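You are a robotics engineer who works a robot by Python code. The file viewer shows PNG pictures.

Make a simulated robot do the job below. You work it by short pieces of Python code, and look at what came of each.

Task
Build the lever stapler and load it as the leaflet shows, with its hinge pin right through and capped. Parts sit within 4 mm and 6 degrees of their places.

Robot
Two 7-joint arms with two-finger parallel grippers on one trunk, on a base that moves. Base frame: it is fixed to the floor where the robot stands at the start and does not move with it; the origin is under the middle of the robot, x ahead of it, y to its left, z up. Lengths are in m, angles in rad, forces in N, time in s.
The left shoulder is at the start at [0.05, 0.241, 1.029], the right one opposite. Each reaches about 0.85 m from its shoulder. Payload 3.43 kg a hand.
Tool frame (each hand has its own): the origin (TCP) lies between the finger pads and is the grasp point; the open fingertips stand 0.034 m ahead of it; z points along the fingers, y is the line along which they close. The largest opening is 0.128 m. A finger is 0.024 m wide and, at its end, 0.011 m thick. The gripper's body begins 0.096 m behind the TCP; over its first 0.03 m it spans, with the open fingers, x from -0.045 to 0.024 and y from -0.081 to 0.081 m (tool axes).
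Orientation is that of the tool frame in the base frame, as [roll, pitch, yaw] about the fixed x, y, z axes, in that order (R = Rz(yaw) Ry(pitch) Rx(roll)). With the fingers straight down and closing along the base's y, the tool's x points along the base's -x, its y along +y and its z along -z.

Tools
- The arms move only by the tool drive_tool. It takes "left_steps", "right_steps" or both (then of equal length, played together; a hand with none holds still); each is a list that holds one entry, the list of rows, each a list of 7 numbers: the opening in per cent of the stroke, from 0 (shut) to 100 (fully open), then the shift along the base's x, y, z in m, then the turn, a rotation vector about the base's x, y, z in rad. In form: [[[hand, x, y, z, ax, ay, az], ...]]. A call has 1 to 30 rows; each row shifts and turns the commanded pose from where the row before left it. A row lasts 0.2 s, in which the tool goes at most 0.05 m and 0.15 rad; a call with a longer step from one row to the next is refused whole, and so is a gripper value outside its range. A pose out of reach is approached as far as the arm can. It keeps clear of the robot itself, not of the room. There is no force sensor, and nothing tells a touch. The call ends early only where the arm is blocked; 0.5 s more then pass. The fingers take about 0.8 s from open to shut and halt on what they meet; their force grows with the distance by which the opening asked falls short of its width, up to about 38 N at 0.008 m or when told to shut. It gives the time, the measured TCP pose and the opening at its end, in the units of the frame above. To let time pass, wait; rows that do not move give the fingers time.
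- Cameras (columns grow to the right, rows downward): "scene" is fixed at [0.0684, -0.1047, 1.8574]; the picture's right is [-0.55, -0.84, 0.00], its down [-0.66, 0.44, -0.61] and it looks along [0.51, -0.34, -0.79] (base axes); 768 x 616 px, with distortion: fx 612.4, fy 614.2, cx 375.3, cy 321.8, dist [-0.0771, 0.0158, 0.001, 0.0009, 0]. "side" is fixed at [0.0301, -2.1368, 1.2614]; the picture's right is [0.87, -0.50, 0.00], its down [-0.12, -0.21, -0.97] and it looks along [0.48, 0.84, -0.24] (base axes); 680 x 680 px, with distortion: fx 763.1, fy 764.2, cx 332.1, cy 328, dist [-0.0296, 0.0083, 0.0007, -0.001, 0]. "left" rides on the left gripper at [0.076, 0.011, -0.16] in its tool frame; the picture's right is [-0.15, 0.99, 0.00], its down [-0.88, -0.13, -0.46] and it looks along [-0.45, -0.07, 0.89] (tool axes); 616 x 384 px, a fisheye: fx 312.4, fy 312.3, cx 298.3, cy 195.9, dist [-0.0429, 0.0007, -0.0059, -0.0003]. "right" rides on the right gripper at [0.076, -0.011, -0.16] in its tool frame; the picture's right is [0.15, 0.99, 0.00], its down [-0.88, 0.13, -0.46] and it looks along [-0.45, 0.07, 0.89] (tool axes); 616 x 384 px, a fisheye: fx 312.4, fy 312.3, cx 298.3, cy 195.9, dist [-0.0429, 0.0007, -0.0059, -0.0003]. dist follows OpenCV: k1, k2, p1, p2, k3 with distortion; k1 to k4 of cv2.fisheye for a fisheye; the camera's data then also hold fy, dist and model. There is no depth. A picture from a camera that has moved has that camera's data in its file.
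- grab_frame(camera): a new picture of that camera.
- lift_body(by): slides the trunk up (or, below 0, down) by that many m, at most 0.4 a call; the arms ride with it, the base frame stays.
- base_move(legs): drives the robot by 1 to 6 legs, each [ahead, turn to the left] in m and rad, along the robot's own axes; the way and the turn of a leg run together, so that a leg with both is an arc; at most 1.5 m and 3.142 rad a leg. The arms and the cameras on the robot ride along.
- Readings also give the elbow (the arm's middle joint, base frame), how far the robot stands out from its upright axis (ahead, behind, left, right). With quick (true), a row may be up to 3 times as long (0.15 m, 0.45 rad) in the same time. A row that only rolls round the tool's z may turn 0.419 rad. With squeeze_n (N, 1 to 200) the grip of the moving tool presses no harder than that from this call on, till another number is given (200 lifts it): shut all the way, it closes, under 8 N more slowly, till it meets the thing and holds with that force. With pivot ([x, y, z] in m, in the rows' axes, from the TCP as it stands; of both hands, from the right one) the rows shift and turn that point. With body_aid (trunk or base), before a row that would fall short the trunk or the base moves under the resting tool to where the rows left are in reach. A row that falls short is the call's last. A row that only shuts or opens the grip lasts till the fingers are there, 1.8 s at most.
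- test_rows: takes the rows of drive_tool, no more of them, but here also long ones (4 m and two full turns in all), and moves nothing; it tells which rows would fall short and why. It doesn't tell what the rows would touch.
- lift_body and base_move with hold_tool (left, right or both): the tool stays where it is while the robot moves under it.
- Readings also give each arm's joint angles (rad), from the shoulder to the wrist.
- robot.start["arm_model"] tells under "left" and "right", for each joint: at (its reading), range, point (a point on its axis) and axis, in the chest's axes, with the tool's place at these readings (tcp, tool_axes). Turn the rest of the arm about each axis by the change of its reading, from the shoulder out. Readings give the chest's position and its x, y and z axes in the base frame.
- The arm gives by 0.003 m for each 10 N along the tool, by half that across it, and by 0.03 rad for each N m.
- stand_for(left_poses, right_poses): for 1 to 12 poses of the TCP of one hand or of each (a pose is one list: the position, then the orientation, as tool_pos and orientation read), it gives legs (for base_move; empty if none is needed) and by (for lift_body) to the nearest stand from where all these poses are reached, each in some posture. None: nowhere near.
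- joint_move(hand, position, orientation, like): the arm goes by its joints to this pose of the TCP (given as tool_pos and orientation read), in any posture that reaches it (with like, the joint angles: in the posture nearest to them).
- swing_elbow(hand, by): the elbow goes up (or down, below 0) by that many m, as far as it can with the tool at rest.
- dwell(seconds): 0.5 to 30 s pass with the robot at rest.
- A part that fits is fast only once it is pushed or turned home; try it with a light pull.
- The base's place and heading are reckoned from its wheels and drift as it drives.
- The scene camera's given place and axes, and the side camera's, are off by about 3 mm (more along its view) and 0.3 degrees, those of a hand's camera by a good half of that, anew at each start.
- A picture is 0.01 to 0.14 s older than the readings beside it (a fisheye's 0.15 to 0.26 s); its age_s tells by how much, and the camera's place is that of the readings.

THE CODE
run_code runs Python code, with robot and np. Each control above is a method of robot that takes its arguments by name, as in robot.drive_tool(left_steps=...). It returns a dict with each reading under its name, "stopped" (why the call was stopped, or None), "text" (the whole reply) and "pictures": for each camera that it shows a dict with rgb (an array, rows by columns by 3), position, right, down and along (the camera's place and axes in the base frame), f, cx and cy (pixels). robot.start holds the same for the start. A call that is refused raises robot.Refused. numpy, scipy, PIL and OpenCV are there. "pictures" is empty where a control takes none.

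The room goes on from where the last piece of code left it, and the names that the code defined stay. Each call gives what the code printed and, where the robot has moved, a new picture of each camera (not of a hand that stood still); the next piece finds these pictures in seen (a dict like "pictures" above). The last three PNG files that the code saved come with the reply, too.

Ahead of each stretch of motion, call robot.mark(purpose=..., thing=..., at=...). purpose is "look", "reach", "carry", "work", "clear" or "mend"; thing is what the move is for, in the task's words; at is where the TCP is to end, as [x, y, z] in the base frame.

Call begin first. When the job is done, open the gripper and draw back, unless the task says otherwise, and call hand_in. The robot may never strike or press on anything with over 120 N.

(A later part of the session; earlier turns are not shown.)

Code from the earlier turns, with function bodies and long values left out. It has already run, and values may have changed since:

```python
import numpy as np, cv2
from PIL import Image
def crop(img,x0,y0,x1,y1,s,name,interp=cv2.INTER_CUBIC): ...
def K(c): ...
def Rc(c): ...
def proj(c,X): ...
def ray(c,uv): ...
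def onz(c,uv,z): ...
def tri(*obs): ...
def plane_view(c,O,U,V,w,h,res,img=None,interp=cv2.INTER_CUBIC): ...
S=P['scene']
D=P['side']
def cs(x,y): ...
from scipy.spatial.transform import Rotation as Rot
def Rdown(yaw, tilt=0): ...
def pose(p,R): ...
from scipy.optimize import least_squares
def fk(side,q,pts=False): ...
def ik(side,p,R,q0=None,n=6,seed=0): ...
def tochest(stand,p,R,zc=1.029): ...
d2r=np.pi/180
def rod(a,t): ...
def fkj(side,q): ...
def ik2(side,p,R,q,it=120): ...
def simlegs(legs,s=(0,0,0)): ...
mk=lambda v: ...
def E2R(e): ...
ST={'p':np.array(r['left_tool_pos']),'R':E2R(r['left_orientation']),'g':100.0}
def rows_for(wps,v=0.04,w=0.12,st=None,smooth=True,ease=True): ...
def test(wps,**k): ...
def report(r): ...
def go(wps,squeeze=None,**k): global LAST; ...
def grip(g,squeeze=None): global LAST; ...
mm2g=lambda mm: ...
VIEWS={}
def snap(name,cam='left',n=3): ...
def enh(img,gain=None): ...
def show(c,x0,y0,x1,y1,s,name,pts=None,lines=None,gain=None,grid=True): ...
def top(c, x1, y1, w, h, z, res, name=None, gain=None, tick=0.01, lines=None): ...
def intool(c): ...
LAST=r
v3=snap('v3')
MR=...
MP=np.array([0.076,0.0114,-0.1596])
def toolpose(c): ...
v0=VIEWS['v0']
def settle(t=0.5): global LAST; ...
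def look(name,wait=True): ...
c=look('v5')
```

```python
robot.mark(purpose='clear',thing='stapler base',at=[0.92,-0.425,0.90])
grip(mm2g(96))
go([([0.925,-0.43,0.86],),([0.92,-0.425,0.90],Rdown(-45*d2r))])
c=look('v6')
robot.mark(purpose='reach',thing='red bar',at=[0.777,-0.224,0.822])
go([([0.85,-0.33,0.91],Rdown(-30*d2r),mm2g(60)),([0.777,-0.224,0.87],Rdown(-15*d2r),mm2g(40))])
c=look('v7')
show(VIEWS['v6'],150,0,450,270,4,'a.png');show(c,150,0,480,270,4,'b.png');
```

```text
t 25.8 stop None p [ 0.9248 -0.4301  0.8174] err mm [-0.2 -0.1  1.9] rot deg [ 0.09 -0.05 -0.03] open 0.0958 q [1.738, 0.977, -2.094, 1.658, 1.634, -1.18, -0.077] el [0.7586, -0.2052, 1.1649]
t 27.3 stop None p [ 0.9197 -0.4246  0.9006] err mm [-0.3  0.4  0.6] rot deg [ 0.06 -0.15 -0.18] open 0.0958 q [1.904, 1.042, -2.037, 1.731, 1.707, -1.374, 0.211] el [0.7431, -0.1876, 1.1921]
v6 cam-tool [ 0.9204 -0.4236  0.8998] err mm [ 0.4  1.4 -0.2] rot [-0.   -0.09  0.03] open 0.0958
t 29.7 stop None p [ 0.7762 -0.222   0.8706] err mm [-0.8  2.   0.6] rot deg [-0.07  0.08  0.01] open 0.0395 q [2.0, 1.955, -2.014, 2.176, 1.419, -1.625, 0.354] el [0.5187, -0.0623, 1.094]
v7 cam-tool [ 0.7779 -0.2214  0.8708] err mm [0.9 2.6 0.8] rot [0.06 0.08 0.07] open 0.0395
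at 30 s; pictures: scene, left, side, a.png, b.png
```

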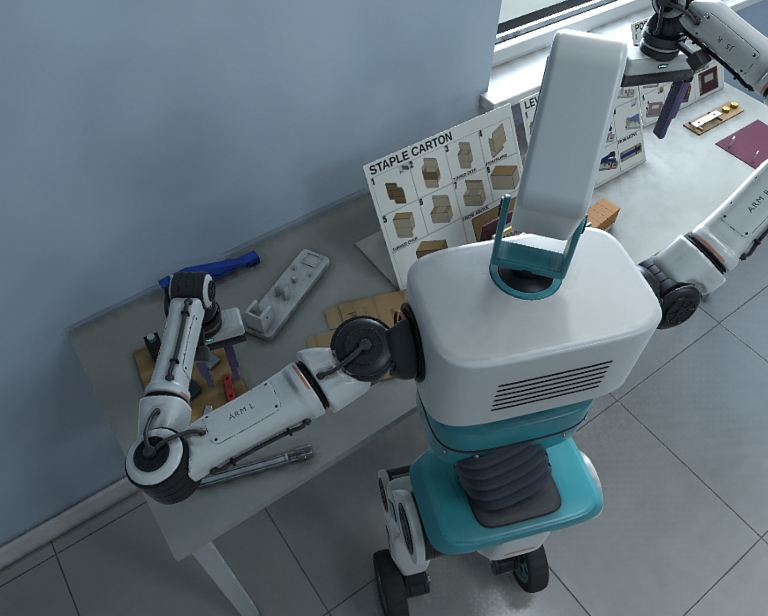

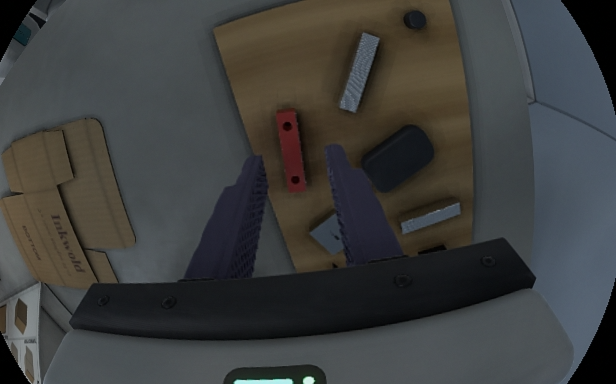

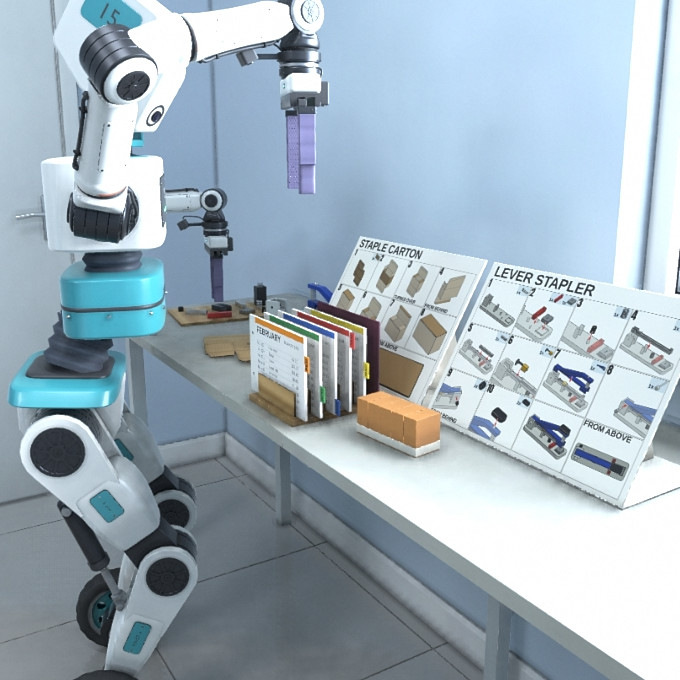

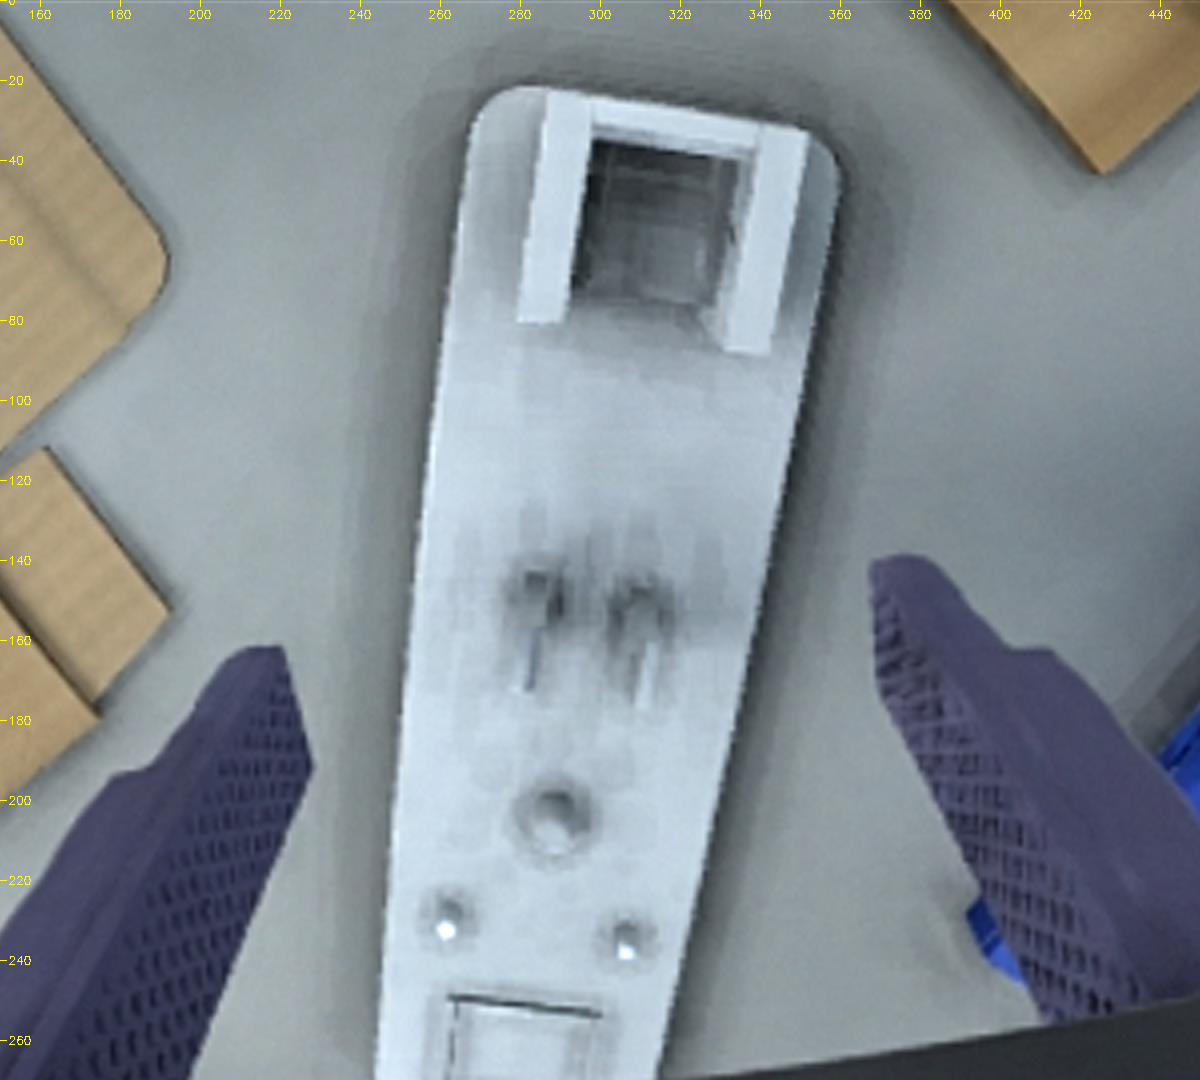

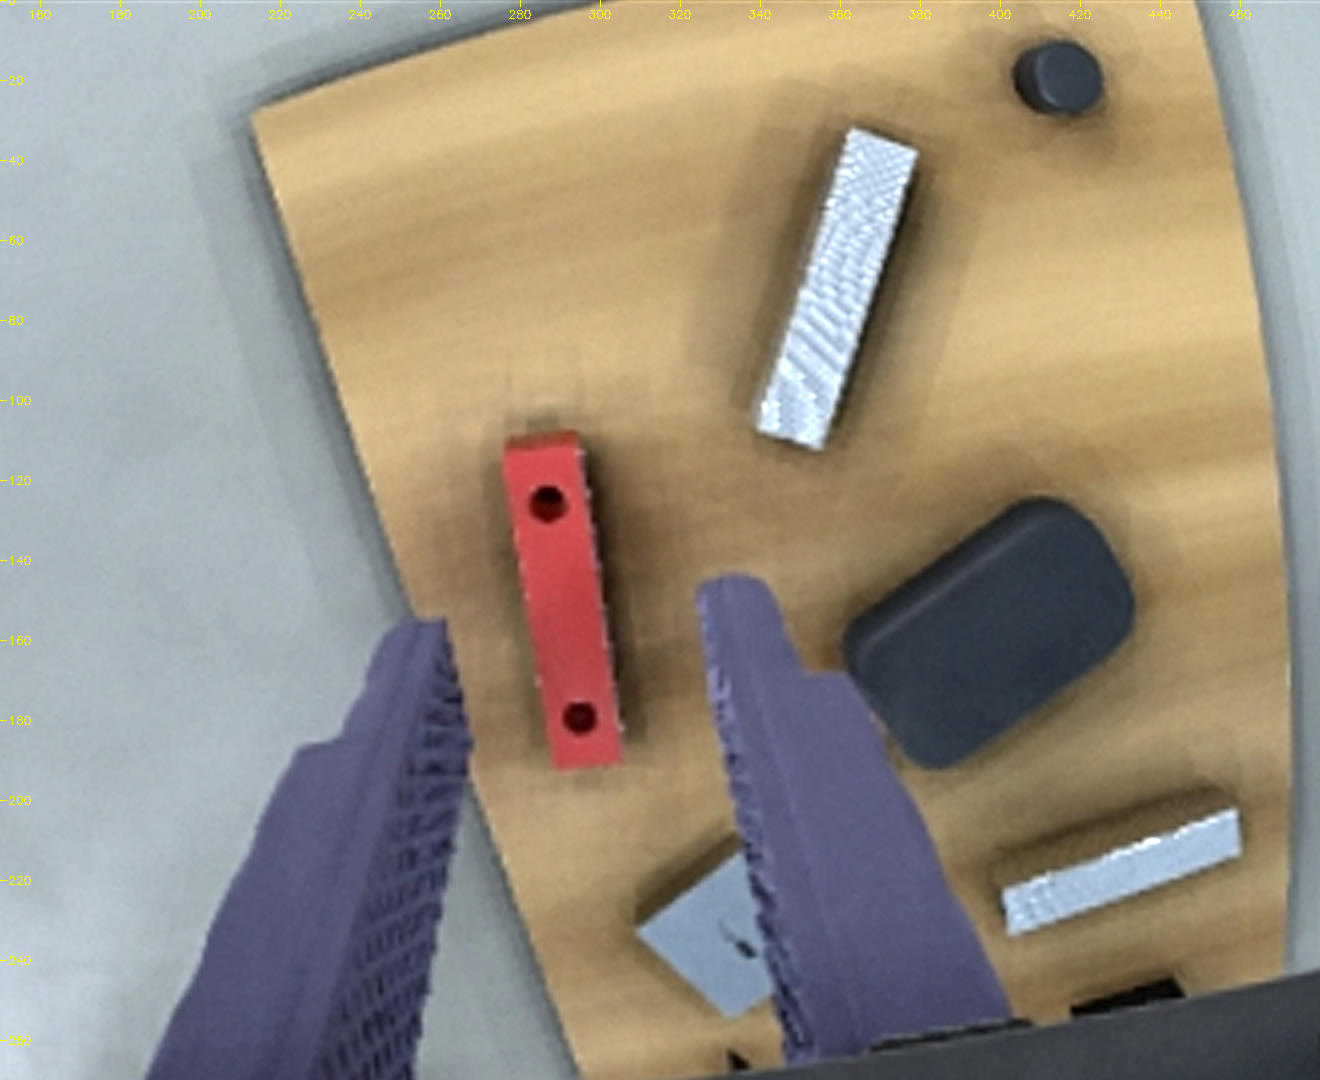

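```python
def gray(im): return im@np.array([0.45,0.4,0.15],np.float32)
def patch(c,X,half=0.012,res=0.0004):
    return gray(plane_view(c,[X[0]+half,X[1]+half,X[2]],[0,-1,0],[-1,0,0],2*half+res,2*half+res,res,c['f32']).astype(np.float32))
def match(cref,c,X,half=0.012,res=0.0004,srch=0.007,blur=1.5):
    T=cv2.GaussianBlur(patch(cref,X,half,res),(0,0),blur); I=cv2.GaussianBlur(patch(c,X,half+srch,res),(0,0),blur)
    m=cv2.matchTemplate(I,T,cv2.TM_CCOEFF_NORMED); _,mx,_,(u,v)=cv2.minMaxLoc(m)
    if u in(0,m.shape[1]-1) or v in(0,m.shape[0]-1): return None,0
    du=0.5*(m[v,u-1]-m[v,u+1])/(m[v,u-1]-2*m[v,u]+m[v,u+1]); dv=0.5*(m[v-1,u]-m[v+1,u])/(m[v-1,u]-2*m[v,u]+m[v+1,u])
    Y=np.array([X[0]+srch-(v+dv)*res,X[1]+srch-(u+du)*res,X[2]]); return proj(c,Y)[0],mx
ims=[top(VIEWS[k],0.88,-0.36,0.30,0.26,0.784,0.0007,tick=0.04) for k in ['v0','v3','v4','v5','v6','v7']]
Image.fromarray(np.vstack([np.hstack(ims[:3]),np.hstack(ims[3:])])).save('a.png')
ims=[top(VIEWS[k],1.0,-0.02,0.29,0.36,0.787,0.0007,tick=0.04) for k in ['v0','v1','v6','v7']]
Image.fromarray(np.vstack([np.hstack(ims[:2]),np.hstack(ims[2:])])).save('b.png')
```

```text
at 30 s; pictures: a.png, b.png
```

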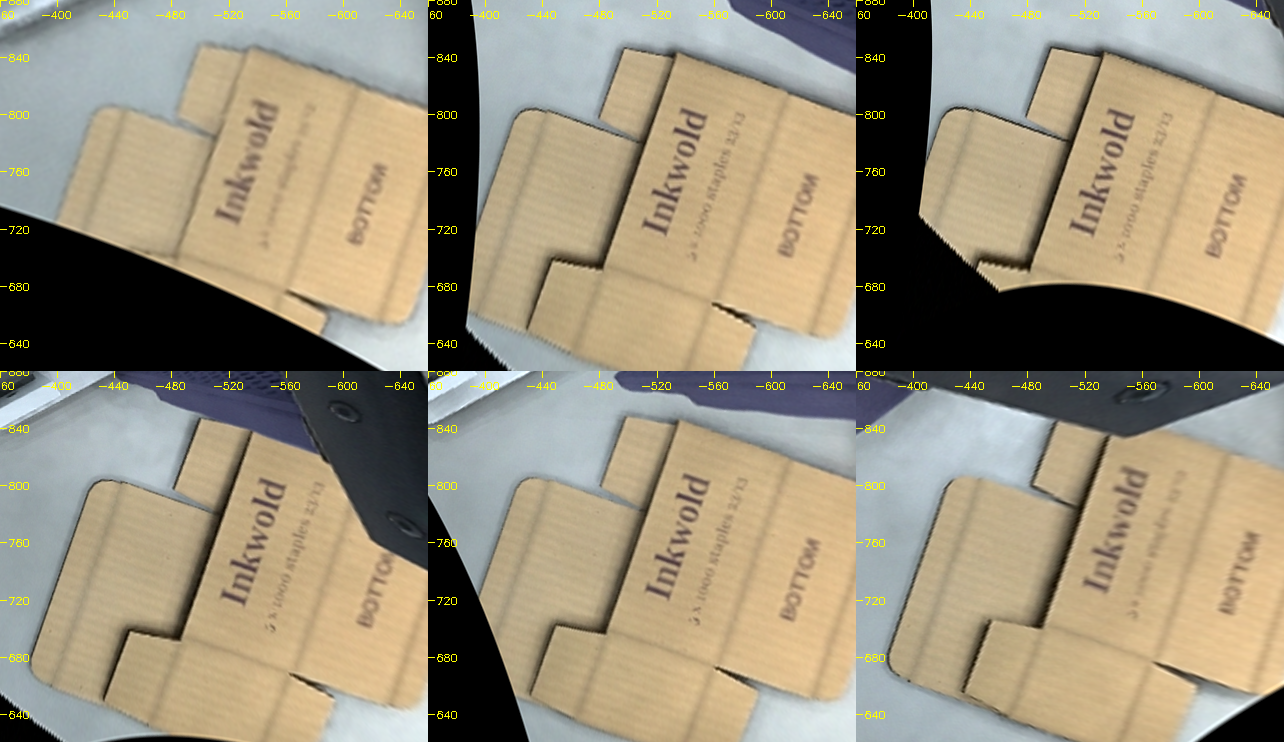

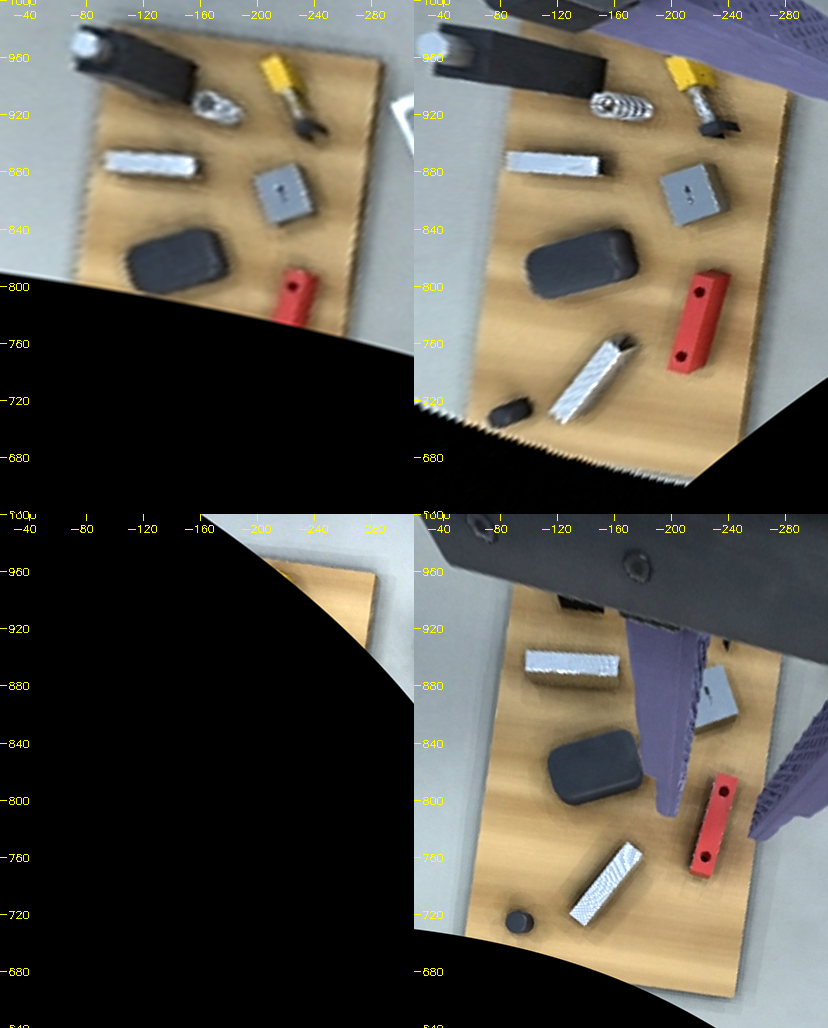

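```python
V=VIEWS
def tile(items,name,cols,s=10,half=15):
    ims=[]
    for k,(u,v) in items:
        u=int(round(u)); v=int(round(v))
        im=show(V[k],u-half,v-half,u+half,v+half,s,'t.png',grid=False).copy()
        cv2.putText(im,'%s %d,%d'%(k,u,v),(2,12),0,0.45,(255,255,0),1)
        c0=int(half*s)
        for d in range(-half//5*5,half+1,5):
            for e in range(-half//5*5,half+1,5): cv2.circle(im,(c0+int(d*s),c0+int(e*s)),2 if d==0 and e==0 else 1,(255,0,0) if d==0 and e==0 else (0,255,0),-1)
        ims.append(im)
    while len(ims)%cols: ims.append(ims[0]*0)
    Image.fromarray(np.vstack([np.hstack(ims[i:i+cols]) for i in range(0,len(ims),cols)])).save(name)
import os
tile([('v1',(198,166)),('v1',(207,194)),('v1',(391,137)),('v1',(392,170)),('v6',(221,162)),('v6',(228,191)),('v6',(367,141)),('v6',(369,172)),('v7',(261,155)),('v7',(268,186)),('v7',(324,147)),('v7',(327,178))],'a.png',4,s=12,half=12)
tile([('v5',(222,100)),('v5',(238,97)),('v5',(306,84)),('v5',(325,82)),('v5',(205,10)),('v5',(308,263)),('v6',(279,80)),('v6',(291,80)),('v6',(331,88)),('v6',(342,88)),('v6',(286,22)),('v6',(352,33)),('v6',(289,210)),('v6',(262,232)),('v6',(306,237)),('v7',(287,126)),('v7',(295,179)),('v1',(544,58)),('v1',(535,81)),('v7',(213,29))],'b.png',5,s=14,half=10)
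os.remove('t.png')
```

```text
at 30 s; pictures: a.png, b.png
```

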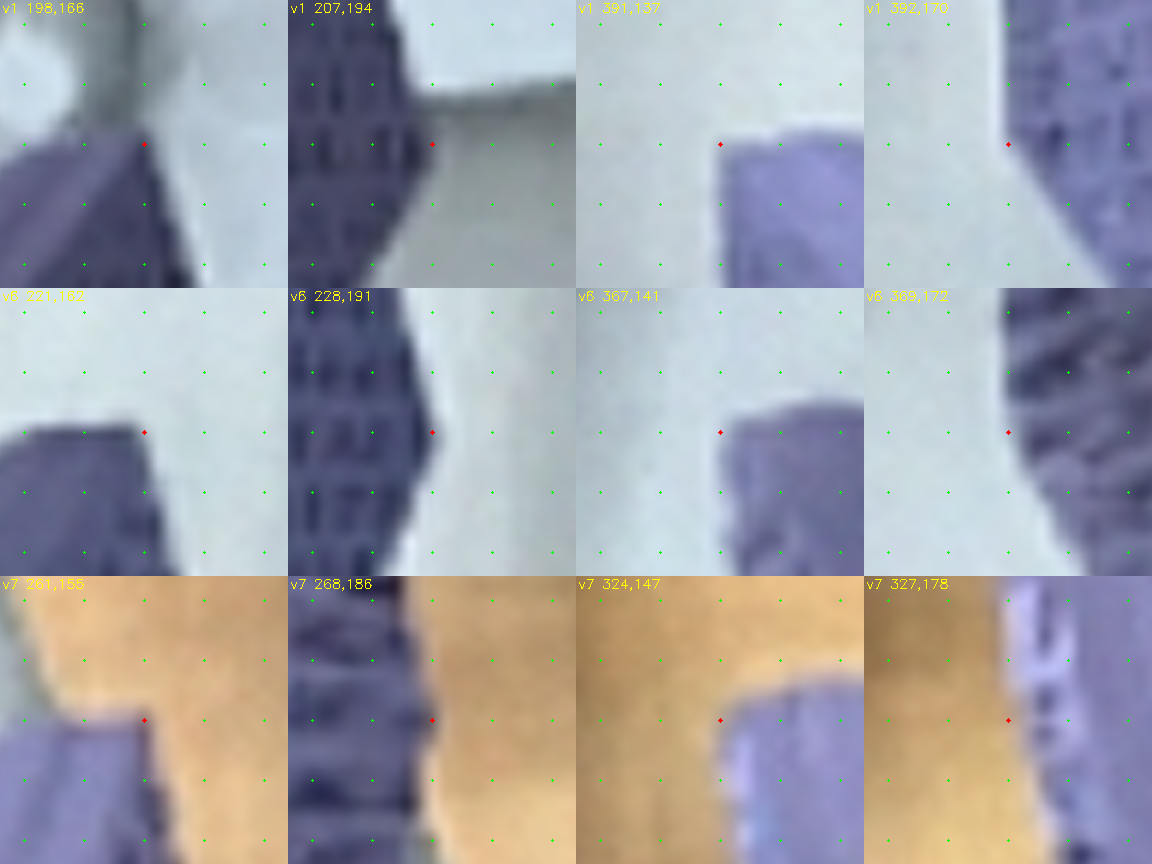

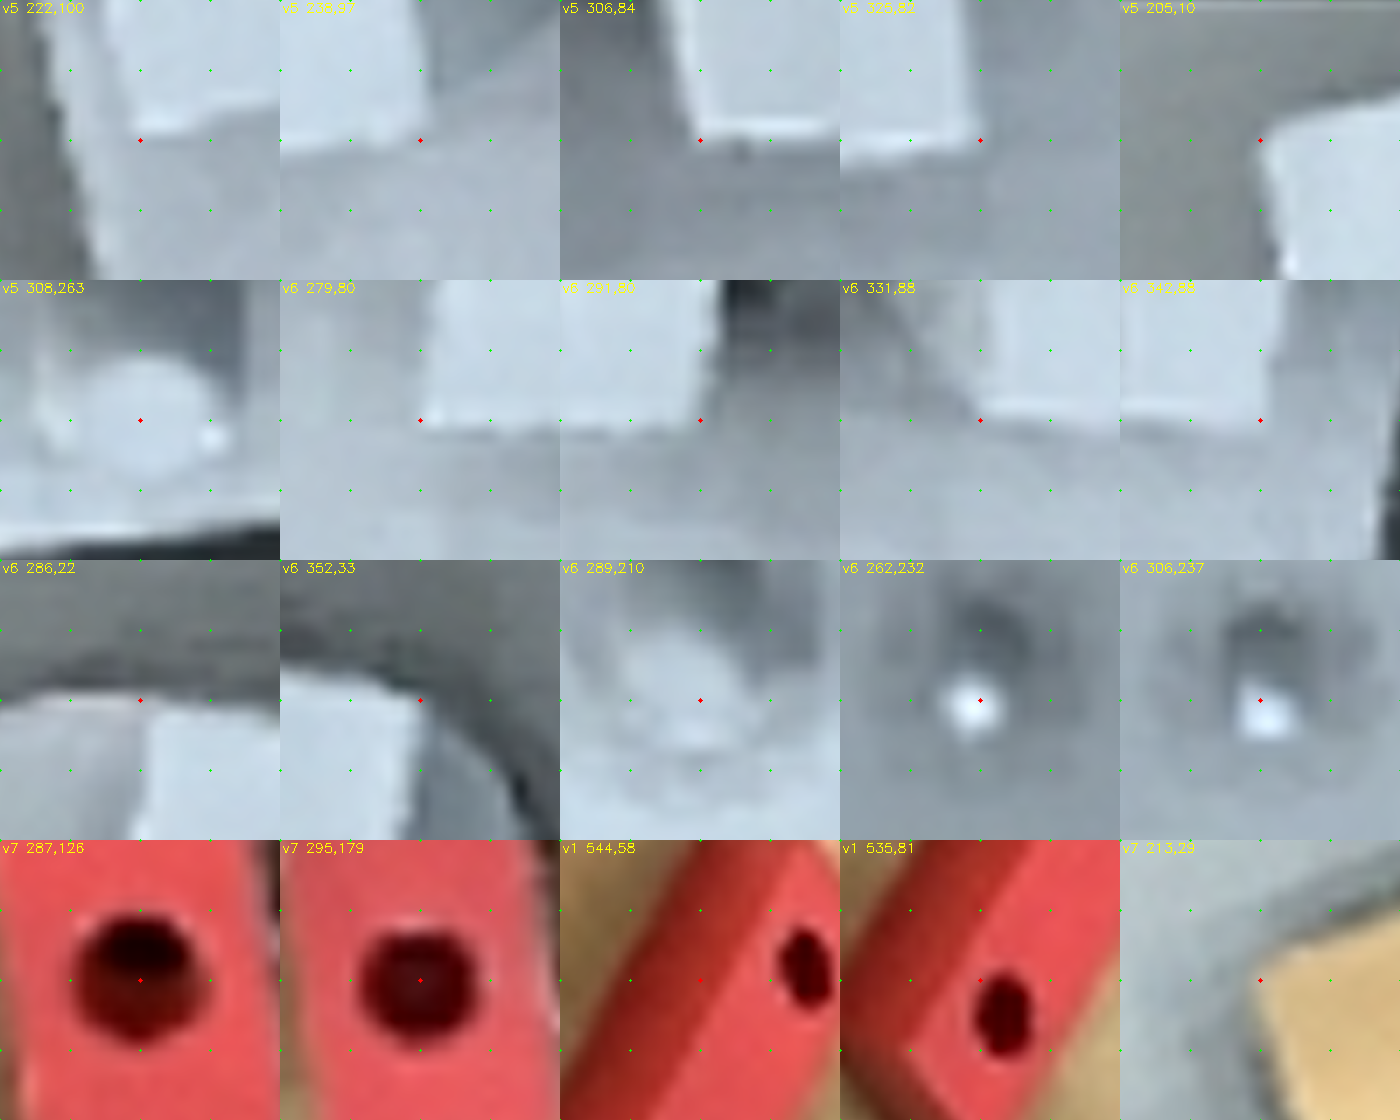

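```python
OBS={}
def ob(name,view,uv,sig=0.4): OBS.setdefault(name,{})[view]=(np.array(uv,float),sig)
CART={'In':(0.728,-0.52),'ld':(0.797,-0.543),'kw':(0.76,-0.53),'BO':(0.714,-0.615),'M':(0.755,-0.628),'5x':(0.708,-0.545),'23':(0.79,-0.578)}
for n,xy in CART.items():
    X=np.array([*xy,0.786]); ob(n,'v6',proj(V['v6'],X)[0],0.25)
    for k in ['v0','v3','v4','v5','v7']:
        uv,sc=match(V['v6'],V[k],X,srch=0.009)
        if sc>0.75: ob(n,k,uv,0.25)
    print(n,list(OBS[n]))
for n,a,b in [('nOF',(221.7,99.8),(279,80.4)),('nIF',(238.7,96.7),(290.8,80.6)),('fIF',(305.6,83.9),(330.8,87.8)),('fOF',(324.8,82.4),(342.3,88.6)),('nOR',(204.9,9.5),(286.8,22.7)),('sp',(308.3,262.7),(288.2,209))]:
    ob(n,'v5',a); ob(n,'v6',b)
ob('h1','v7',(287,125.9)); ob('h2','v7',(294.9,179.5)); ob('h1','v1',(551.5,57.2),0.7); ob('h2','v1',(536.6,83.4),0.7)
FING=[('v1',1,-1,(197.9,164.7)),('v1',-1,-1,(207.1,194.6)),('v1',1,1,(390.7,137.2)),('v1',-1,1,(391.6,169.6)),('v6',1,-1,(220.6,161.3)),('v6',-1,-1,(228.5,191.6)),('v6',1,1,(366.8,140.3)),('v6',-1,1,(368.8,172.3)),('v7',1,-1,(261.4,154.6)),('v7',1,1,(323.7,146.3))]
def camfrom(c,p,R,m):
    d=dict(c); Rm=Rot.from_rotvec(m[3:6]).as_matrix()@MR.T   # camera axes in the tool frame (columns)
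    A=R@Rm; d['position']=p+R@(MP+m[:3]); d['right'],d['down'],d['along']=A.T; return d
def ba(pn=0.0002,rn=0.0004,verbose=True):
    names=[n for n in OBS if len(OBS[n])>1]; views=sorted({v for n in names for v in OBS[n]})
    TP={v:toolpose(V[v]) for v in views}
    X0=np.array([tri(*[(V[v],o[0]) for v,o in OBS[n].items()])[0] for n in names])
    def unpack(x): return x[:6],x[6],x[7:7+6*len(views)].reshape(-1,6),x[7+6*len(views):].reshape(-1,3)
    def f(x,det=False):
        m,gap,dv,X=unpack(x); res=[]; out={}
        for i,v in enumerate(views):
            c=camfrom(V[v],TP[v][0]+dv[i,:3],Rot.from_rotvec(dv[i,3:]).as_matrix()@TP[v][1],m)
            idx=[j for j,n in enumerate(names) if v in OBS[n]]
            e=proj(c,X[idx])-np.array([OBS[names[j]][v][0] for j in idx]); out[v]=e
            res.append((e/np.array([OBS[names[j]][v][1] for j in idx])[:,None]).ravel())
        c=camfrom(V['v1'],np.zeros(3),np.eye(3),m)
        e=proj(c,[[0.012*sx,sy*(V[v]['open']/2+gap),0.034] for v,sx,sy,uv in FING])-np.array([a[3] for a in FING]); out['fing']=e
        res+= [e.ravel()/0.5,m[:3]/0.002,m[3:]/0.004,[gap/0.001],(dv[:,:3]/pn).ravel(),(dv[:,3:]/rn).ravel()]
        return out if det else np.concatenate(res)
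    s=least_squares(f,np.r_[np.zeros(7+6*len(views)),X0.ravel()],x_scale=0.001,loss='soft_l1',f_scale=2); m,gap,dv,X=unpack(s.x)
    cov=np.linalg.inv(s.jac.T@s.jac)
    print('cost',round(s.cost,1),'mount mm',np.round(m[:3]*1e3,2),'deg',np.round(m[3:]/d2r,3),'gap',round(gap*1e3,2),'sd',np.round(np.sqrt(np.diag(cov))[:6]*1e3,2))
    if verbose:
        o=f(s.x,True)
        for i,v in enumerate(views): print(v,'rms',np.round(np.sqrt((o[v]**2).mean()),2),np.round(dv[i]*1e3,2))
        print(np.round(o['fing'],1).tolist())
    return m,dict(zip(names,X)),dict(zip(views,dv))
m,X,dv=ba(); 
for n in X: print(n,X[n])
m2,X2,dv2=ba(0.001,0.002)
```

```text
In ['v6', 'v0', 'v3', 'v4', 'v5', 'v7']
ld ['v6', 'v0', 'v3', 'v4', 'v5', 'v7']
kw ['v6', 'v0', 'v3', 'v4', 'v5', 'v7']
BO ['v6', 'v0', 'v3', 'v4', 'v5', 'v7']
M ['v6', 'v0', 'v3', 'v4', 'v7']
5x ['v6', 'v0', 'v3', 'v4', 'v5', 'v7']
23 ['v6', 'v0', 'v3', 'v4', 'v5', 'v7']
cost 45.3 mount mm [-0.69  0.68  0.9 ] deg [-0.376  0.061 -0.019] gap 1.22 sd [0.52 0.28 0.92 0.97 1.43 1.18]
v0 rms 0.05 [ 0.03  0.07  0.01  0.14 -0.06 -0.04]
v1 rms 0.35 [ 0.06  0.03  0.01  0.03 -0.02 -0.08]
v3 rms 0.08 [ 0.19 -0.05 -0.15  0.04 -0.21  0.1 ]
v4 rms 0.07 [-0.11 -0.28  0.36 -0.08  0.27  0.21]
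v5 rms 0.16 [ 0.24  0.97 -0.44  0.05 -0.24  0.19]
v6 rms 0.32 [-0.58 -0.13  0.09  0.02  0.24 -0.5 ]
v7 rms 0.05 [-0.03 -0.08  0.06 -0.12  0.01  0.01]
[[0.8, -0.0], [0.5, 0.9], [-0.8, -0.1], [-0.4, 0.6], [-0.3, -0.4], [0.0, 0.9], [-0.0, -0.6], [0.2, 0.8], [-0.6, -0.4], [0.7, -1.3]]
In [ 0.7317 -0.5159  0.7884]
ld [ 0.7996 -0.5386  0.7885]
kw [ 0.7632 -0.5258  0.7885]
BO [ 0.718  -0.6091  0.7881]
M [ 0.7584 -0.6221  0.7881]
5x [ 0.7121 -0.5403  0.7883]
23 [ 0.7926 -0.573   0.7883]
nOF [ 0.8782 -0.3849  0.8535]
nIF [ 0.8848 -0.3809  0.8564]
fIF [ 0.9077 -0.3684  0.8557]
fOF [ 0.9139 -0.3648  0.8589]
nOR [ 0.859  -0.3505  0.8507]
sp [ 0.9499 -0.4751  0.8185]
h1 [ 0.7575 -0.2194  0.8035]
h2 [ 0.7999 -0.2316  0.8034]
cost 23.3 mount mm [-0.53  1.05  1.47] deg [-0.252 -0.035 -0.059] gap 1.12 sd [0.64 0.55 1.09 2.37 2.62 1.91]
v0 rms 0.04 [-0.06  0.43  0.07  0.83  0.1  -0.09]
v1 rms 0.08 [ 0.29  0.18  0.08  0.15 -0.08 -0.38]
v3 rms 0.05 [ 0.23 -0.34 -0.27  0.28 -0.62  0.36]
v4 rms 0.04 [-0.06 -0.6   0.38 -0.3   0.36  0.52]
v5 rms 0.13 [ 0.35  0.92 -0.53 -0.4  -0.19  1.23]
v6 rms 0.26 [-0.49 -0.33  0.32  0.32  0.47 -1.35]
v7 rms 0.03 [-0.26 -0.21 -0.06 -0.11  0.14 -0.24]
[[0.7, -0.2], [0.4, 0.8], [-0.7, -0.0], [-0.3, 0.7], [-0.3, -0.6], [0.0, 0.8], [-0.0, -0.5], [0.2, 0.9], [-0.6, -0.5], [0.6, -1.3]]
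at 30 s; pictures: none, as the robot has not moved
```

```python
MNT=0.5*(m+m2)
def cal(c):
    if isinstance(c,str): c=V[c]
    p,R=toolpose(c); return camfrom(c,p,R,MNT)
def tcam(c):
    if isinstance(c,str): c=V[c]
    return camfrom(c,np.zeros(3),np.eye(3),MNT)
def err(c):
    if isinstance(c,str): c=V[c]
    return c['cp']-c['cmd'][0]
cr=robot.grab_frame(camera='right')['pictures']['right']; print(cr['position'],cr['right'],cr['along'])
H=onz(cal('v7'),[(287,125.9),(294.9,179.5)],0.8035); print(H); ctr=H.mean(0); hd=np.arctan2(*(H[1]-H[0])[[1,0]]); print(ctr,hd/d2r)
tgt=np.array([ctr[0],ctr[1],0.826])-err('v7')
robot.mark(purpose='reach',thing='red bar',at=tgt.tolist())
go([(tgt+[0,0,0.02],Rdown(hd),mm2g(32)),(tgt,)],v=0.025)
grip(0,squeeze=200)
c=look('v8'); show(c,230,100,370,240,8,'a.png');
```

```text
[ 0.5218 -1.0134  1.3733] [0.2132 0.977  0.    ] [ 0.4439 -0.0968 -0.8908]
[[ 0.7576 -0.2193  0.8035]
 [ 0.8    -0.2315  0.8035]]
[ 0.7788 -0.2254  0.8035] -15.981441945547004
t 31.7 stop None p [ 0.7764 -0.226   0.8238] err mm [-1.5  1.9 -1.4] rot deg [-0.19 -0.12  0.08] open 0.0347 q [1.934, 1.916, -2.162, 2.142, 1.335, -1.428, 0.363] el [0.5274, -0.0668, 1.1086]
t 32.3 stop None p [ 0.7764 -0.226   0.8237] err mm [-1.5  1.9 -1.5] rot deg [-0.19 -0.12  0.08] open 0.0129 q [1.934, 1.915, -2.162, 2.142, 1.335, -1.428, 0.363] el [0.5274, -0.0668, 1.1086]
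v8 cam-tool [ 0.7777 -0.2268  0.8249] err mm [-0.2  1.1 -0.3] rot [-0.12 -0.12  0.08] open 0.0129
at 33 s; pictures: scene, left, side, a.png
```

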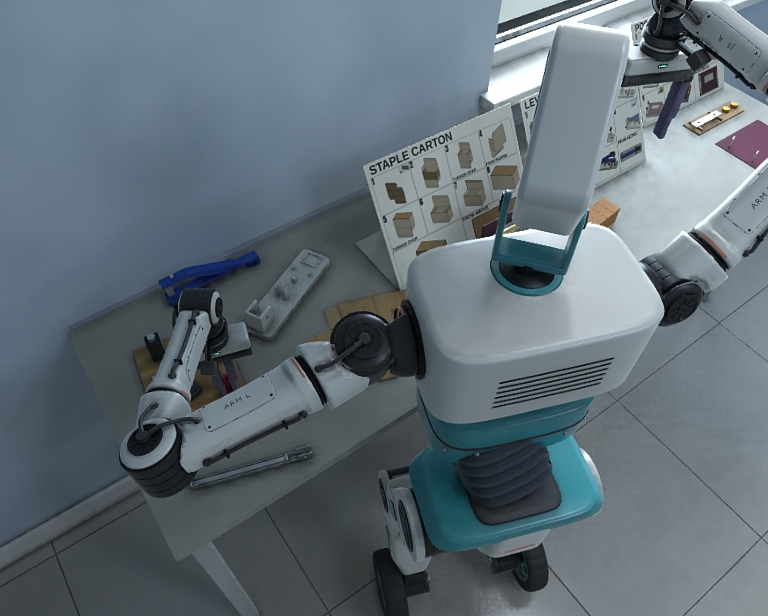

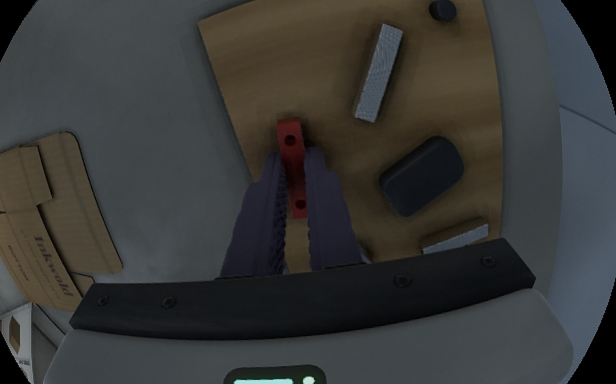

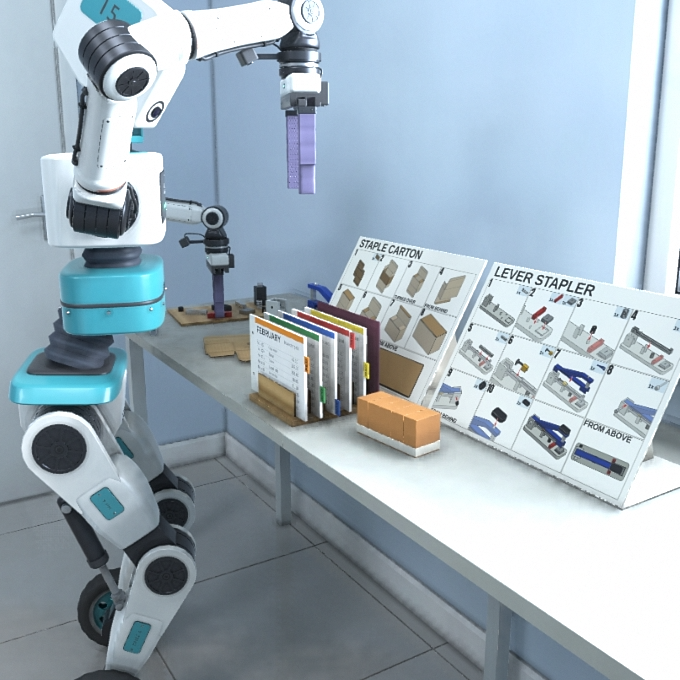

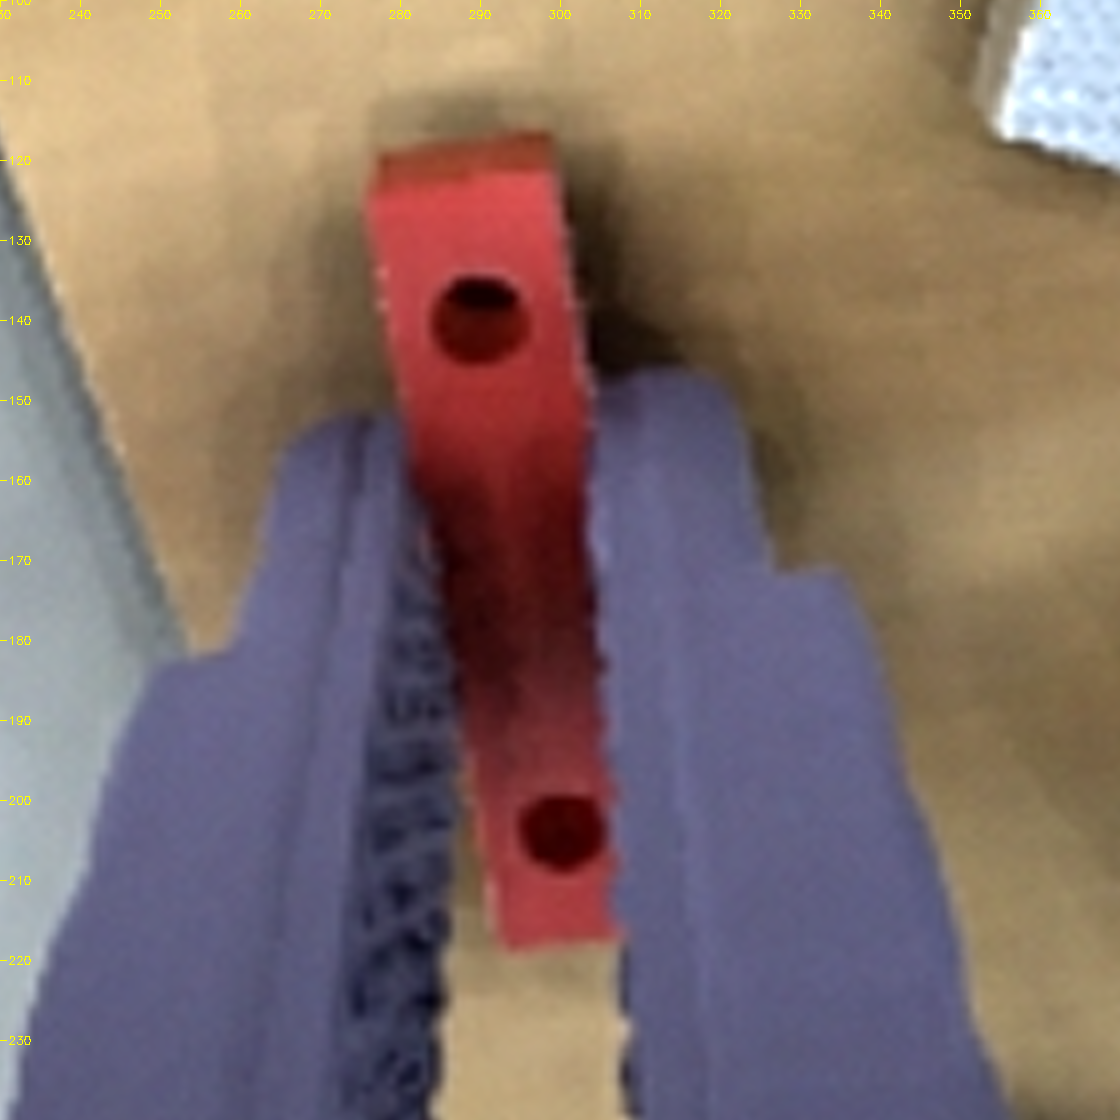

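```python
def ontool(c,uv,z): return onz(tcam(c),uv,z)
hb=ontool('v8',[(290.1,139.9),(300.5,204.1)],0.0214); print(hb,np.linalg.norm(hb[0]-hb[1]))
for z in (0.80,0.805,0.81,0.815):
    pg=onz(cal('v6'),[(261.5,232.3),(306.4,238)],z); print(z,pg.mean(0),np.linalg.norm(pg[0]-pg[1]),np.arctan2(*(pg[1]-pg[0])[[1,0]])/d2r)
robot.mark(purpose='carry',thing='red bar',at=[0.965,-0.505,0.835])
go([(ST['p']+[0,0,0.035],),([0.80,-0.28,0.905],Rdown(-8*d2r)),([0.90,-0.43,0.90],Rdown(20*d2r)),([0.947,-0.472,0.878],Rdown(28*d2r))])
c=look('v9'); show(c,170,80,400,250,6,'a.png');
```

```text
[[ 0.0224  0.0004  0.0214]
 [-0.0218  0.0002  0.0214]] 0.044188877876947044
0.8 [ 0.9704 -0.5107  0.8   ] 0.045374315252743054 27.815357707414428
0.805 [ 0.9686 -0.5079  0.805 ] 0.04449537424735402 27.81535770741437
0.81 [ 0.9667 -0.505   0.81  ] 0.04361643324196505 27.815357707414442
0.815 [ 0.9649 -0.5021  0.815 ] 0.042737492236576115 27.815357707414314
t 35.4 stop None p [ 0.9454 -0.4715  0.8775] err mm [-1.6  0.5 -0.5] rot deg [ 0.03  0.14 -0.06] open 0.0129 q [1.813, 0.852, -2.035, 1.552, 1.744, -1.3, 1.489] el [0.7761, -0.2403, 1.1917]
v9 cam-tool [ 0.9474 -0.4722  0.8783] err mm [ 0.4 -0.2  0.3] rot [ 0.12  0.19 -0.  ] open 0.0129
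at 36 s; pictures: scene, left, side, a.png
```

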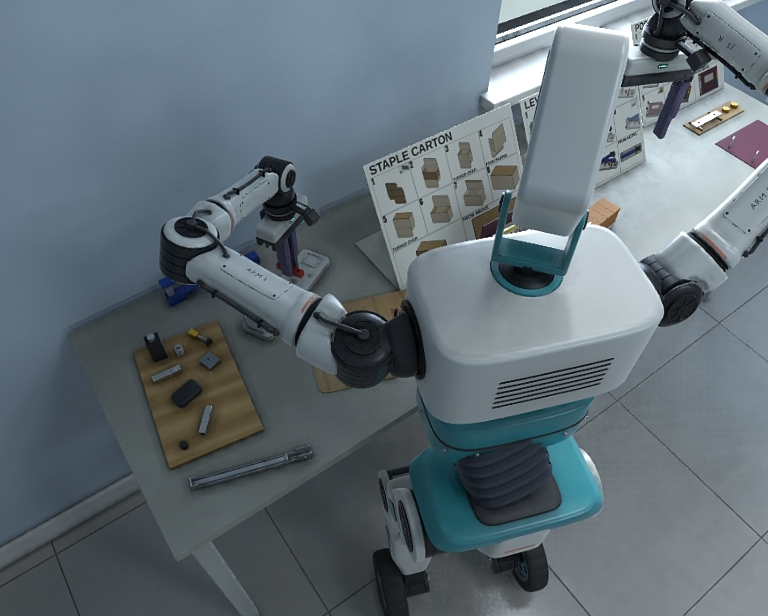

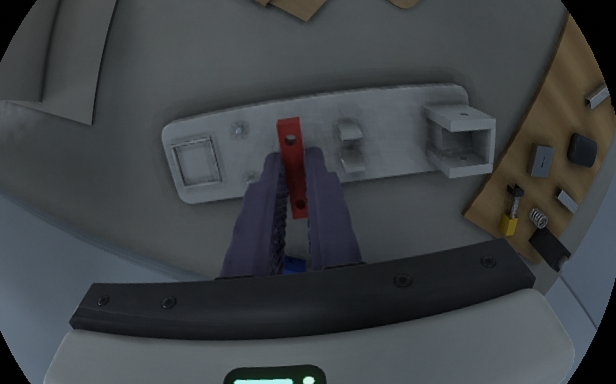

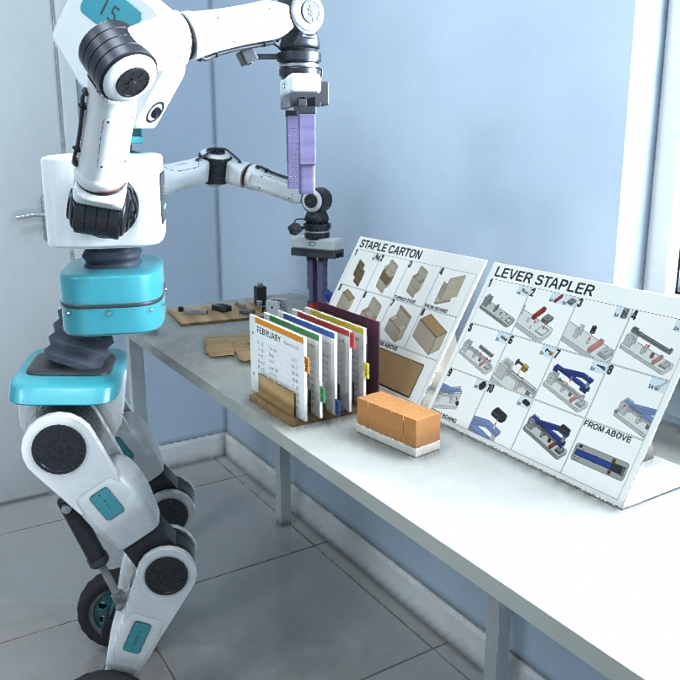

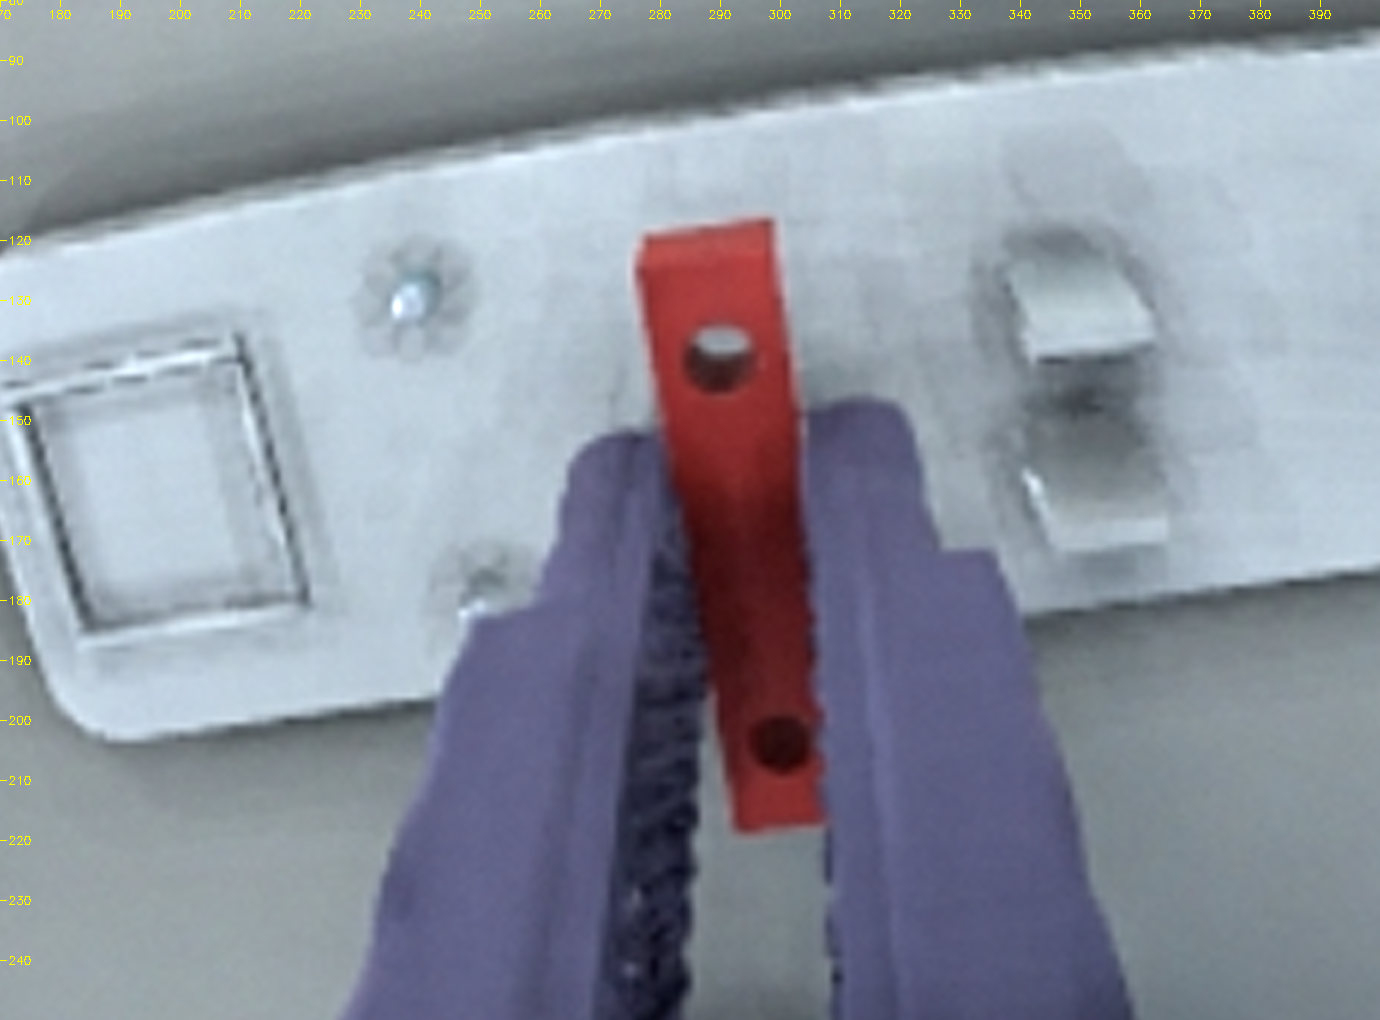

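```python
show(V['v9'],415,90,505,185,11,'a.png'); show(V['v9'],160,115,270,205,11,'b.png'); show(V['v6'],240,190,330,280,11,'c.png');
```

```text
at 36 s; pictures: a.png, b.png, c.png
```

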